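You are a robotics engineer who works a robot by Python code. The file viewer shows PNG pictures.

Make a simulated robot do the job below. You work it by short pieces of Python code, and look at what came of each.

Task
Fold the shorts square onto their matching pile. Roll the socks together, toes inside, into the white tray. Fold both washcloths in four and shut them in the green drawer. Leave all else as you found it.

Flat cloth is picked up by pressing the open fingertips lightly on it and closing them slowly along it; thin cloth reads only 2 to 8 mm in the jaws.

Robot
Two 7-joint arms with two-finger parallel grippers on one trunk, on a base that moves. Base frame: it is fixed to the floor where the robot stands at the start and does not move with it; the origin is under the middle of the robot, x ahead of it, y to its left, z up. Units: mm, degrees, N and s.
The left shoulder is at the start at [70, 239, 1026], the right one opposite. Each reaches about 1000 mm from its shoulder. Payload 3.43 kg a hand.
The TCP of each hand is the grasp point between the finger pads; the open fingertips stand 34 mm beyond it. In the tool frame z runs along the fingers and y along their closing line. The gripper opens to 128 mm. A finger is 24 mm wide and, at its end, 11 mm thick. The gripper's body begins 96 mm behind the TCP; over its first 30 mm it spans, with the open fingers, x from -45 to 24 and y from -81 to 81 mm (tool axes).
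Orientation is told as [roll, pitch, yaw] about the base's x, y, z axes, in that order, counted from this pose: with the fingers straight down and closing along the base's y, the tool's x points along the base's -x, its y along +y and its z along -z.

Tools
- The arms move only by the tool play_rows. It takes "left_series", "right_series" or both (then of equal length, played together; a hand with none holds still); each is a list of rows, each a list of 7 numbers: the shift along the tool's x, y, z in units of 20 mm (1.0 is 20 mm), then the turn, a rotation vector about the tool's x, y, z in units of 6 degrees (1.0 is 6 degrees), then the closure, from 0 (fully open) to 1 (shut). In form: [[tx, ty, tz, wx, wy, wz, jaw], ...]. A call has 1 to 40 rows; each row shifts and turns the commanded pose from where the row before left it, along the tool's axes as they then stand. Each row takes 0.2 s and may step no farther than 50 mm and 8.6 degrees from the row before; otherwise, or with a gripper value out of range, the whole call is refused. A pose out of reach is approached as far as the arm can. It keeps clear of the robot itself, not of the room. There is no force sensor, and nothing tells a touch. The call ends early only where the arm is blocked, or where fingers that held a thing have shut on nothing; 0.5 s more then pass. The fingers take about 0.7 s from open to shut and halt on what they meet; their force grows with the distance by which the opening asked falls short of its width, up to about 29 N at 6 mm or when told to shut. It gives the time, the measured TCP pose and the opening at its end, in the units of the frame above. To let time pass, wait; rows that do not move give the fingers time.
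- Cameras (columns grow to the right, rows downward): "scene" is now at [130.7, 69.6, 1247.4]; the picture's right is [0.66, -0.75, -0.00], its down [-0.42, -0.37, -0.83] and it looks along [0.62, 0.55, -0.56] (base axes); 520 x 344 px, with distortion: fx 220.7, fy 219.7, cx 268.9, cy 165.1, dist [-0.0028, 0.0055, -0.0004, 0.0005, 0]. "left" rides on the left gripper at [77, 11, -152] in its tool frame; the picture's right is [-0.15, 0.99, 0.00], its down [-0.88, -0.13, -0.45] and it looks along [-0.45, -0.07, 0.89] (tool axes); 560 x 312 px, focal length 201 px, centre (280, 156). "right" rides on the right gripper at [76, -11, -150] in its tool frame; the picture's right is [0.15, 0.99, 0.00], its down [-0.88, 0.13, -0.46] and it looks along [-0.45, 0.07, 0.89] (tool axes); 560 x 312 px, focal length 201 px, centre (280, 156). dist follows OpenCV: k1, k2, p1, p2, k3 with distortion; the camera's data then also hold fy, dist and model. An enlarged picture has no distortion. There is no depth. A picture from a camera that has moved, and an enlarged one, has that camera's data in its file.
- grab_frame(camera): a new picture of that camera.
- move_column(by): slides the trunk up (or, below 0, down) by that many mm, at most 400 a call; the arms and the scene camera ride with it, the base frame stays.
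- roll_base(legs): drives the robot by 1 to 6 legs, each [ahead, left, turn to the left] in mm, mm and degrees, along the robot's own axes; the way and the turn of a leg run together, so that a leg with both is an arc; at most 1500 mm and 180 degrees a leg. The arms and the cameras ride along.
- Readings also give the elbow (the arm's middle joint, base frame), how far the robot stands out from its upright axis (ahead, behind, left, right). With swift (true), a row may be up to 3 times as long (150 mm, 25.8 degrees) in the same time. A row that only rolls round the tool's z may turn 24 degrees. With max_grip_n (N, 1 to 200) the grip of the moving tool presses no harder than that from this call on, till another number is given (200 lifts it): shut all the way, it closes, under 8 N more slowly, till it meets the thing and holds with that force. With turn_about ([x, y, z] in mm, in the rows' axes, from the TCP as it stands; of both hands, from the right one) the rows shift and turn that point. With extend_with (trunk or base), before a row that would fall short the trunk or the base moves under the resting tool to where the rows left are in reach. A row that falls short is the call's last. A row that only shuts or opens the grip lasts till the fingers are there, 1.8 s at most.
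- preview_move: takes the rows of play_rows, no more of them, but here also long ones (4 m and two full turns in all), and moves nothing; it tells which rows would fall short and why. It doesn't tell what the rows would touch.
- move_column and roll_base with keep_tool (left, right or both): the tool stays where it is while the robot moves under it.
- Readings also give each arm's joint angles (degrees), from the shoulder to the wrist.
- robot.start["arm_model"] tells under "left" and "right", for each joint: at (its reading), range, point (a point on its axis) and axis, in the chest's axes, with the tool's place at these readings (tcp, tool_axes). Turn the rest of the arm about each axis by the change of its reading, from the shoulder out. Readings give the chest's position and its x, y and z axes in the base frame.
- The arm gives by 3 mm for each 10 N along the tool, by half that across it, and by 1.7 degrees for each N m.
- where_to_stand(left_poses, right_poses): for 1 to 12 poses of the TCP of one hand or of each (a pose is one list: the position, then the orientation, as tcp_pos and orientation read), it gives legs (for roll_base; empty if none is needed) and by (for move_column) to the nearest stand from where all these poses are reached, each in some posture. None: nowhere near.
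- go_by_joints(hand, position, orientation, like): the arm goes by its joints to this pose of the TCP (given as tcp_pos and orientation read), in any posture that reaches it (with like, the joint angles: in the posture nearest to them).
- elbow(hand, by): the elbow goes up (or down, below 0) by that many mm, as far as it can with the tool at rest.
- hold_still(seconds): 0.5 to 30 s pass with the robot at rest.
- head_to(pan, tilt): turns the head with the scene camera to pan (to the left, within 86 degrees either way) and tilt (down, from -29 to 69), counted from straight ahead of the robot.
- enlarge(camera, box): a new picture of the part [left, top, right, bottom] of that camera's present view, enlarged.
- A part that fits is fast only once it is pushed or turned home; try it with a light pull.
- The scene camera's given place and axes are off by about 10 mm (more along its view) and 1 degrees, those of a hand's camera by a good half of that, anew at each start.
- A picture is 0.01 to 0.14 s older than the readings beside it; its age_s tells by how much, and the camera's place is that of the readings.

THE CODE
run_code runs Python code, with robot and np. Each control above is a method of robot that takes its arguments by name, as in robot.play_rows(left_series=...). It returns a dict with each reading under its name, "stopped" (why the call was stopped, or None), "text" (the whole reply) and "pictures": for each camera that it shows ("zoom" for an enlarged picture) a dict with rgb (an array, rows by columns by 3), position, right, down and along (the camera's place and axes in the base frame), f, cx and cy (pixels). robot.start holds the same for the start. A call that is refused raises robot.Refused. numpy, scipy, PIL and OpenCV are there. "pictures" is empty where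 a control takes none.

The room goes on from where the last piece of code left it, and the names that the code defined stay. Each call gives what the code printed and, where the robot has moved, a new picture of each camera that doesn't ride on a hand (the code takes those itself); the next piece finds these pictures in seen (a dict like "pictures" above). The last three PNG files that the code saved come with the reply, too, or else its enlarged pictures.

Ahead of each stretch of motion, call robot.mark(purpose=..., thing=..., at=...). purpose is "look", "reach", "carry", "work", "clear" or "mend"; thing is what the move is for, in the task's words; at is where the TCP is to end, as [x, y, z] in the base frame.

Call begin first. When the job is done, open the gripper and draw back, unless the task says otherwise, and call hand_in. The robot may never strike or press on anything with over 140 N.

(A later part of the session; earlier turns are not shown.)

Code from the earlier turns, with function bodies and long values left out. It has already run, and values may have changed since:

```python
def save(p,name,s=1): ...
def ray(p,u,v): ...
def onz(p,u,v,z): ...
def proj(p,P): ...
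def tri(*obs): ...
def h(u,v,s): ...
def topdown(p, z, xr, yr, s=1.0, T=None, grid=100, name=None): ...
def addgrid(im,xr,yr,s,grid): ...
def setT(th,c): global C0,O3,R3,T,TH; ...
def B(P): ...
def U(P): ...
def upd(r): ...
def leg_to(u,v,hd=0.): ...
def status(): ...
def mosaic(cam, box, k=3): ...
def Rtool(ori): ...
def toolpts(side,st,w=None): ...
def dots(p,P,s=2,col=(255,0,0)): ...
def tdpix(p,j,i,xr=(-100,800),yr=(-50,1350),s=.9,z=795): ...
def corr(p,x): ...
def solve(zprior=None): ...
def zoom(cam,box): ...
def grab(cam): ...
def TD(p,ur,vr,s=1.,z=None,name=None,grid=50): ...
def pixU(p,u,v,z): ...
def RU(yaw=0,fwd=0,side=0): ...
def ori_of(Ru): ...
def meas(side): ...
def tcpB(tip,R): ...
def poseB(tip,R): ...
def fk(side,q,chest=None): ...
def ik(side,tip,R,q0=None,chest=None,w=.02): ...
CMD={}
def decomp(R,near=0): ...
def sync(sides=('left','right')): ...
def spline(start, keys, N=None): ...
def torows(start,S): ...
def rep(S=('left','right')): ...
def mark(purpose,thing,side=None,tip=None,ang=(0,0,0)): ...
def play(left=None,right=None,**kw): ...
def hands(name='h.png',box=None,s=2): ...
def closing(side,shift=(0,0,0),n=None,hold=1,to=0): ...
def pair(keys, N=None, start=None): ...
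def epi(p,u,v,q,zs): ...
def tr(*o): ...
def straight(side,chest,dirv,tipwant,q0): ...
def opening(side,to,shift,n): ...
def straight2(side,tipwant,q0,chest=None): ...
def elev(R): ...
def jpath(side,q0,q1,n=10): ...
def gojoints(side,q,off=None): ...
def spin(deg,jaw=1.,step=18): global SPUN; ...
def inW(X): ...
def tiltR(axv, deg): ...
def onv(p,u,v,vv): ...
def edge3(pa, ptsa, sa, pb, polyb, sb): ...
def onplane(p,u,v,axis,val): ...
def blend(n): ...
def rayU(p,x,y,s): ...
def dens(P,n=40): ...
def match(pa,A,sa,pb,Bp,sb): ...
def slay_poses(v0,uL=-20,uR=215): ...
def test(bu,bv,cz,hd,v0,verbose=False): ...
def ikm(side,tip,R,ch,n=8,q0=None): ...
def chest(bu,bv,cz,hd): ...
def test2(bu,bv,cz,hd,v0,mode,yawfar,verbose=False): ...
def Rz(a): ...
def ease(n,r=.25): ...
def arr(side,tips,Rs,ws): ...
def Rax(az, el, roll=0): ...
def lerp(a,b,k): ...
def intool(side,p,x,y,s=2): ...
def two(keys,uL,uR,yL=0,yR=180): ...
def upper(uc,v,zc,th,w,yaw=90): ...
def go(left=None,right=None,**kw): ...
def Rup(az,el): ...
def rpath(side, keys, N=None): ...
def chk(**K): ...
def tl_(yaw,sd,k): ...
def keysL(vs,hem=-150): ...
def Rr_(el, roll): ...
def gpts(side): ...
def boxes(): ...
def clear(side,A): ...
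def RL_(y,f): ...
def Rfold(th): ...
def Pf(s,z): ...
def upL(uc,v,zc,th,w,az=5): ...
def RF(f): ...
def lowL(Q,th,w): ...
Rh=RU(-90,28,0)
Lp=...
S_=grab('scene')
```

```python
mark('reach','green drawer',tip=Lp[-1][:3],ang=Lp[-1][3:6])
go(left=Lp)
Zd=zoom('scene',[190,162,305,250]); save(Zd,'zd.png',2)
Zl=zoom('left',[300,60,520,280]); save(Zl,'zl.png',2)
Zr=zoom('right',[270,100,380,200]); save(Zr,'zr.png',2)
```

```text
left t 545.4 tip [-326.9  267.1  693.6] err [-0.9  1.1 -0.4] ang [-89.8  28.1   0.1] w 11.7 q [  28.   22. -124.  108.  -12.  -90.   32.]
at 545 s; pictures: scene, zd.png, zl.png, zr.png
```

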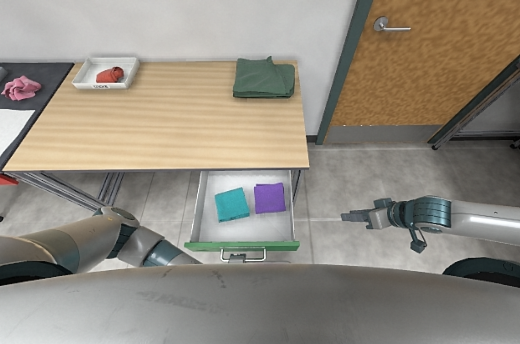

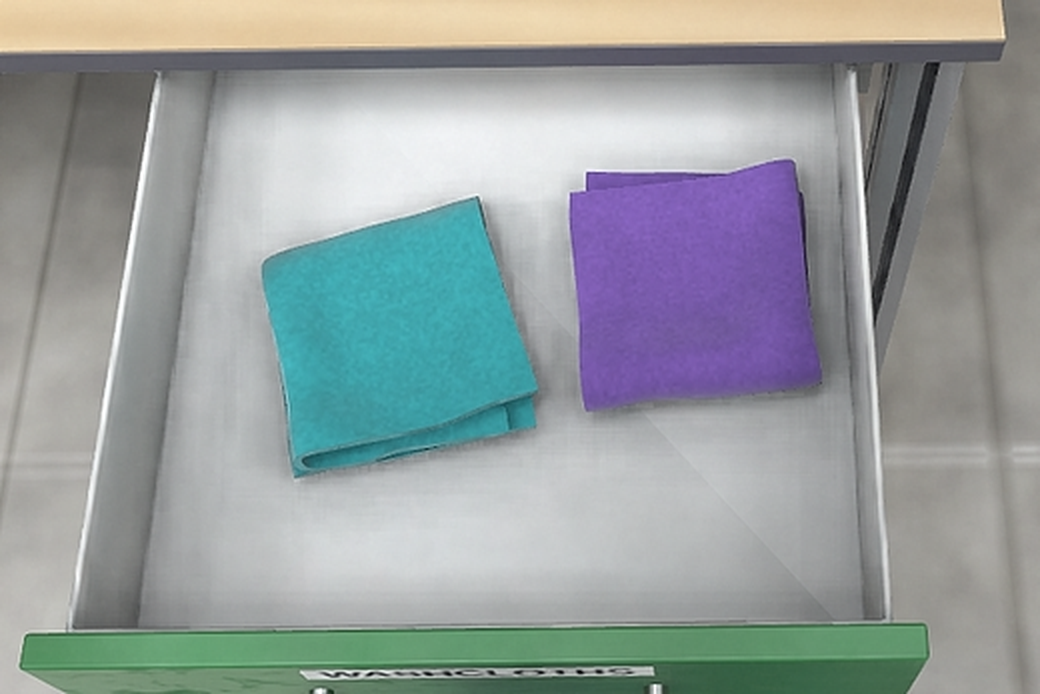

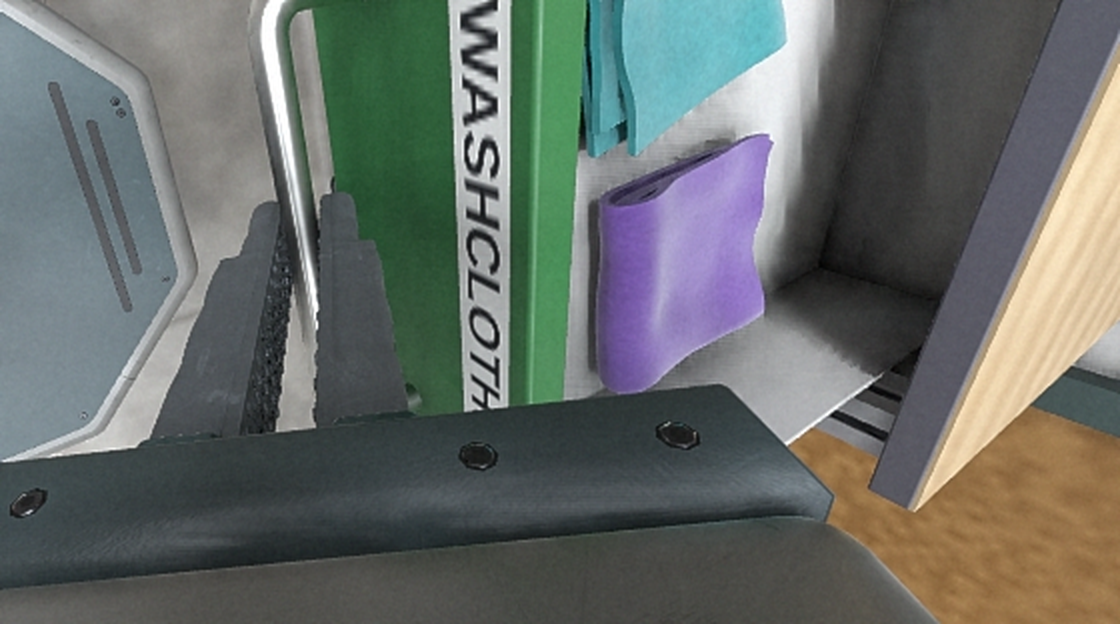

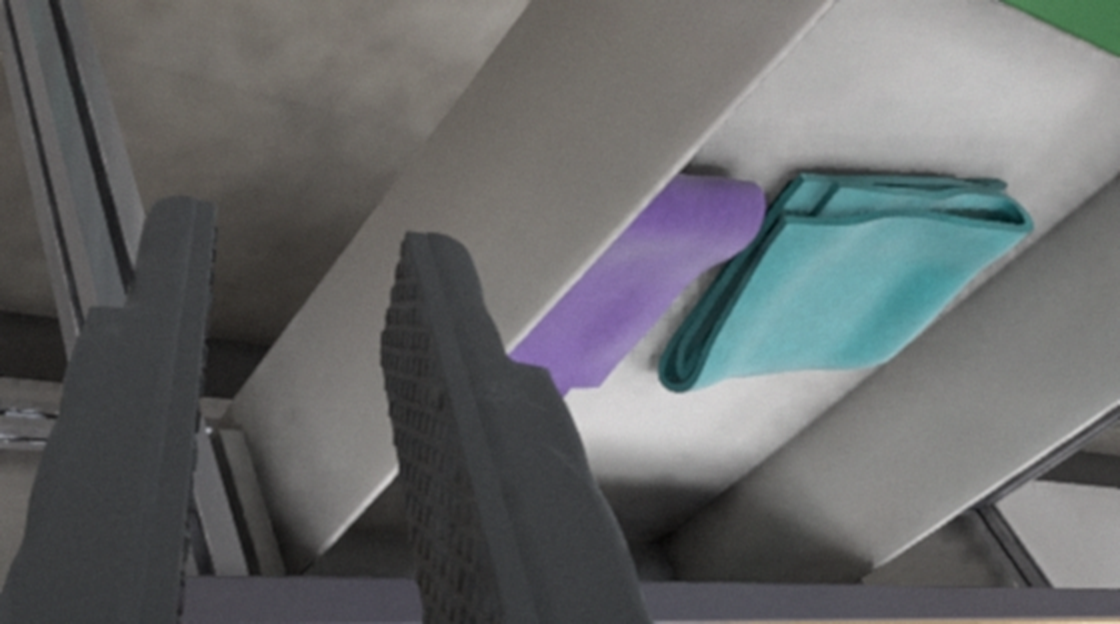

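```python
mark('work','green drawer',tip=[-25,266,694],ang=(-90,28,0))
go(left=spline(CMD['left'],[(5,[-270,266,694]),(14,[-70,266,694]),(21,[-24,266,694])]))
Zd=zoom('scene',[190,150,320,200]); save(Zd,'zd.png',2)
Zl=zoom('left',[200,0,420,200]); save(Zl,'zl.png',2)
```

```text
left t 550.0 tip [-25.7 267.3 693.7] err [-1.7  1.3 -0.3] ang [-89.6  27.7   0.5] w 11.7 q [  50.   20. -114.   86.   14.  -61.   16.]
at 550 s; pictures: scene, zd.png, zl.png
```

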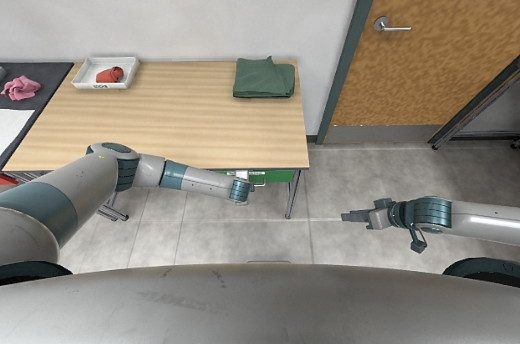

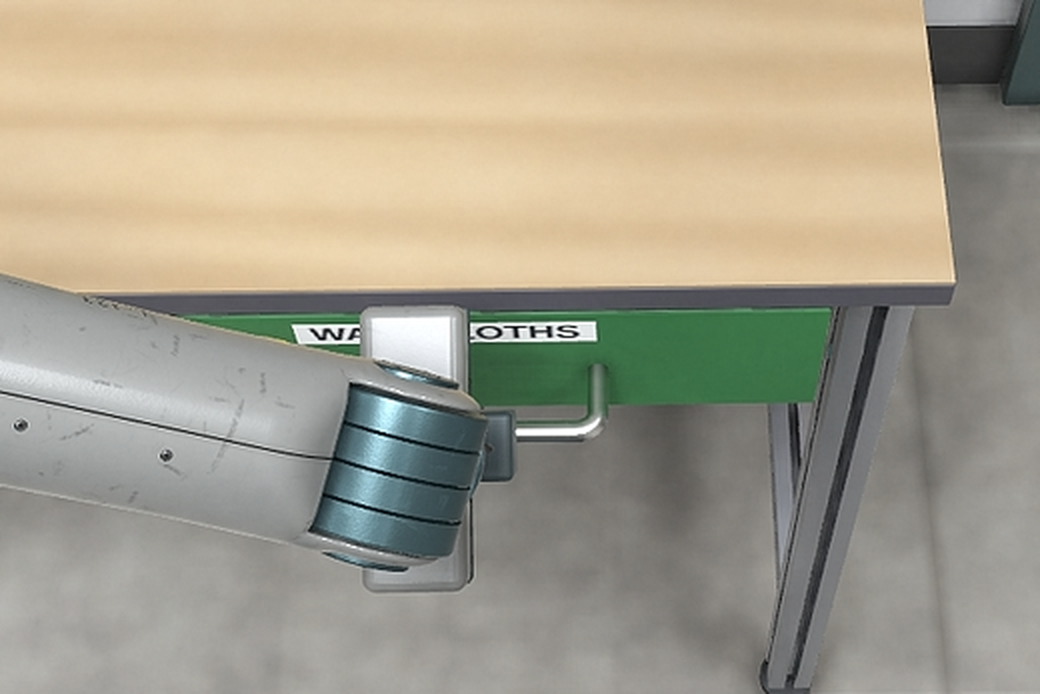

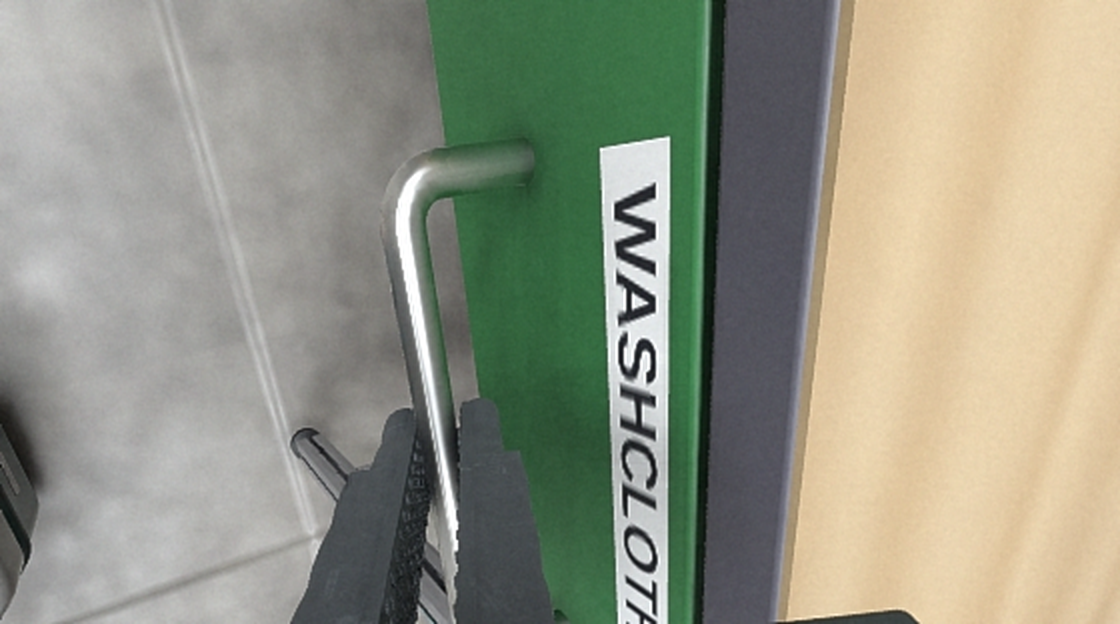

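```python
Lp=rpath('left',[(3,[-26.5,266,694],Rh,27),(7,[-50,267,738],Rh,30),(16,[-190,370,890],RF(25),70)])
mark('clear','green drawer',tip=Lp[-1][:3],ang=Lp[-1][3:6])
go(left=Lp)
Hs3=zoom('scene',[195,160,310,200]); save(Hs3,'hs.png',2)
Zs=zoom('scene',[222,48,306,108]); save(Zs,'zs.png',2)
Zk=zoom('scene',[68,50,146,96]); save(Zk,'zk.png',2)
```

```text
left t 554.0 tip [-190.   371.2  889.6] err [-0.   1.2 -0.4] ang [-89.9  25.   -0.1] w 68.9 q [  56.   43. -119.  139.   10.  -88.   21.]
at 554 s; pictures: scene, hs.png, zs.png, zk.png
```

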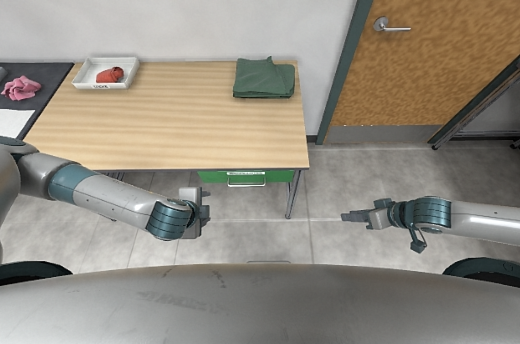

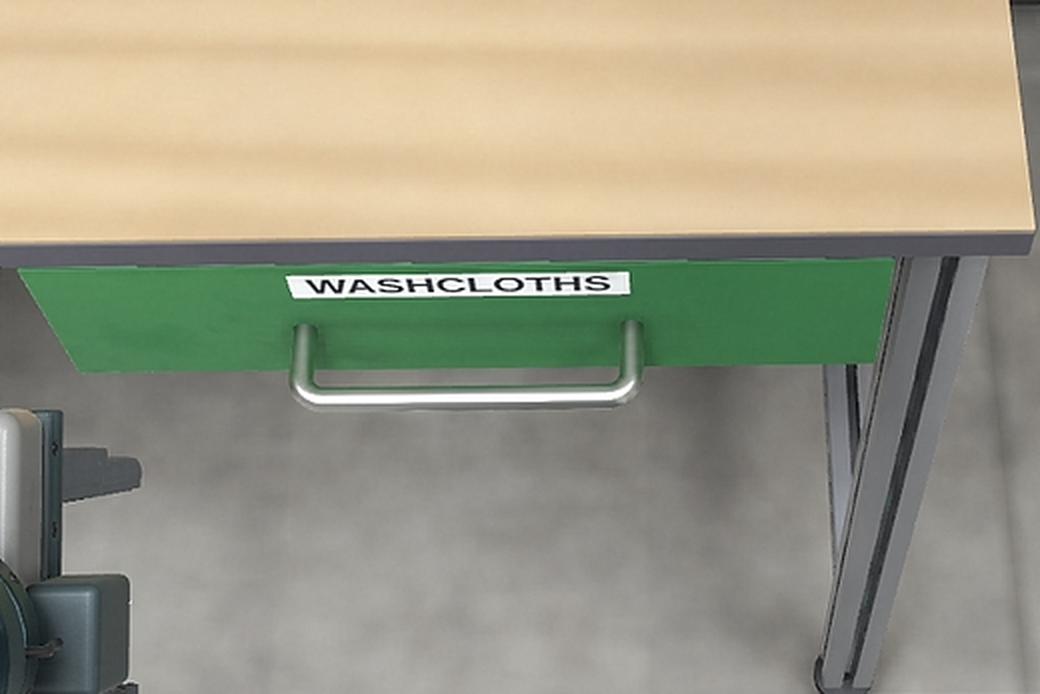

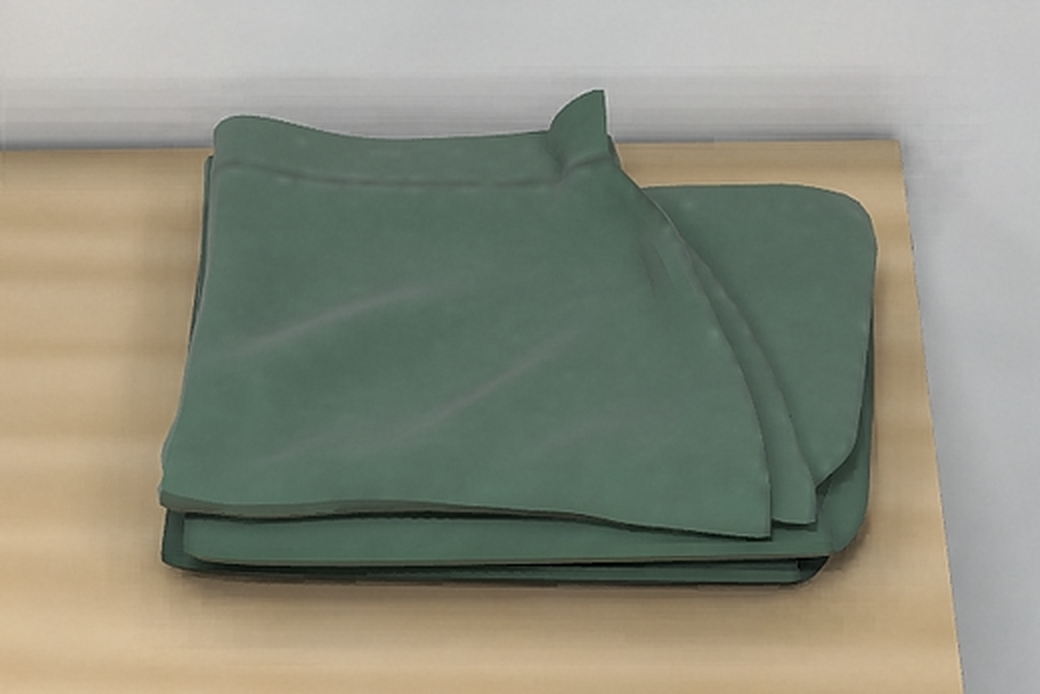

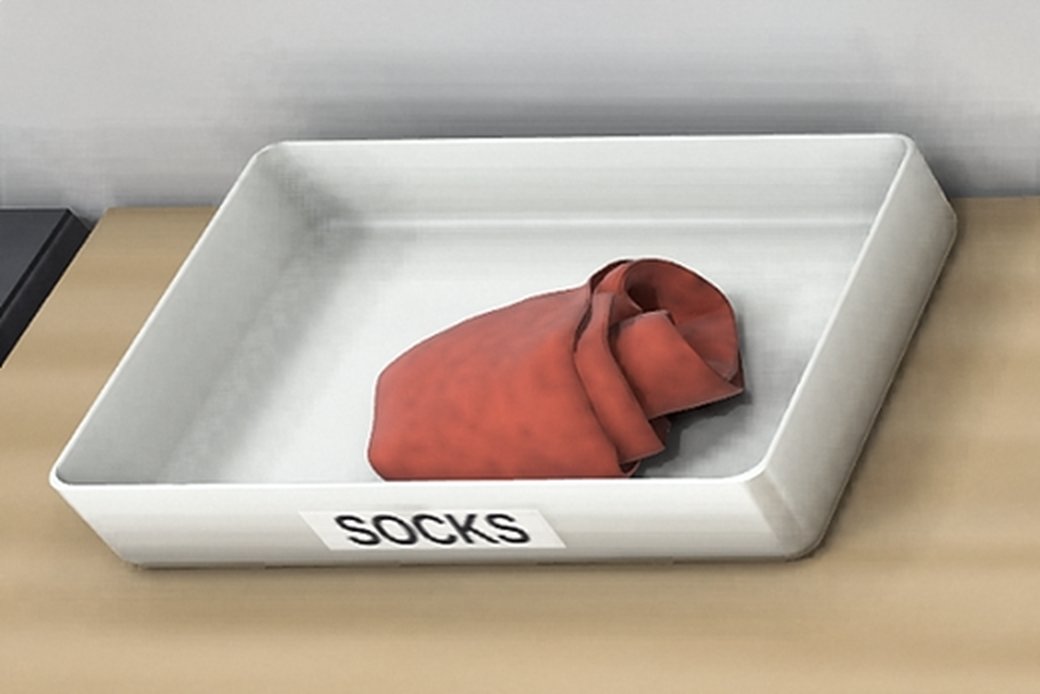

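```python
from PIL import Image
r = robot.grab_frame(camera="scene")
p = r["pictures"]["scene"]
im = Image.fromarray(p["rgb"]); im = im.resize((im.width*2, im.height*2), Image.LANCZOS); im.save("/tmp/final_scene.png")
print(r["text"][:1500])
```

```text
taken
at 554 s; pictures: final_scene.png
```

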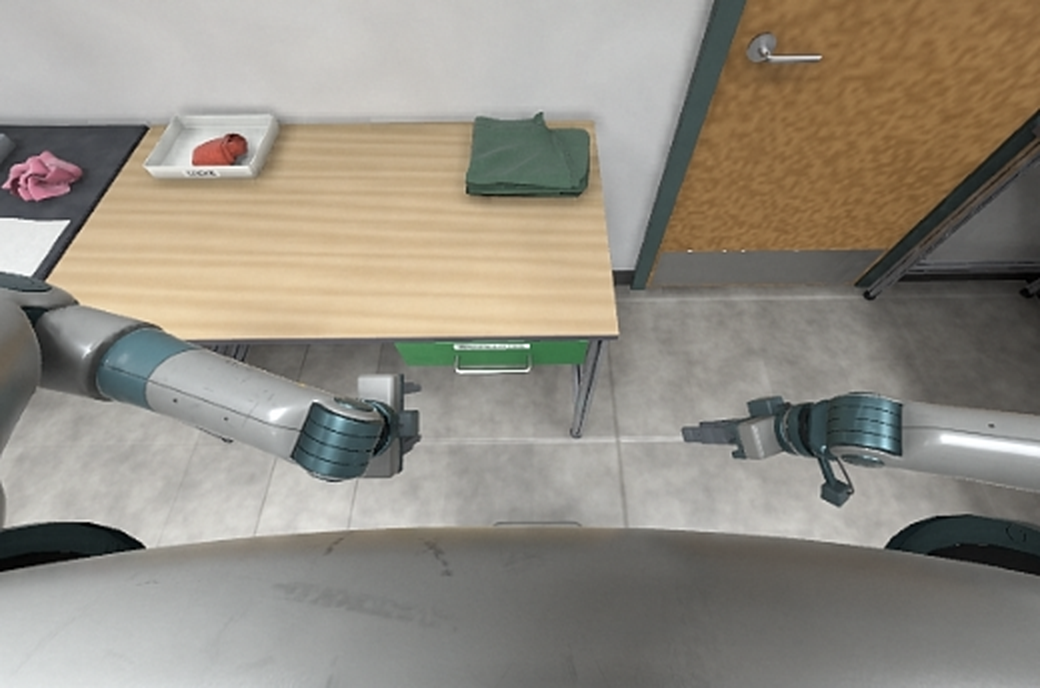

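Request:
hand_in()

```text
Handed in.
```

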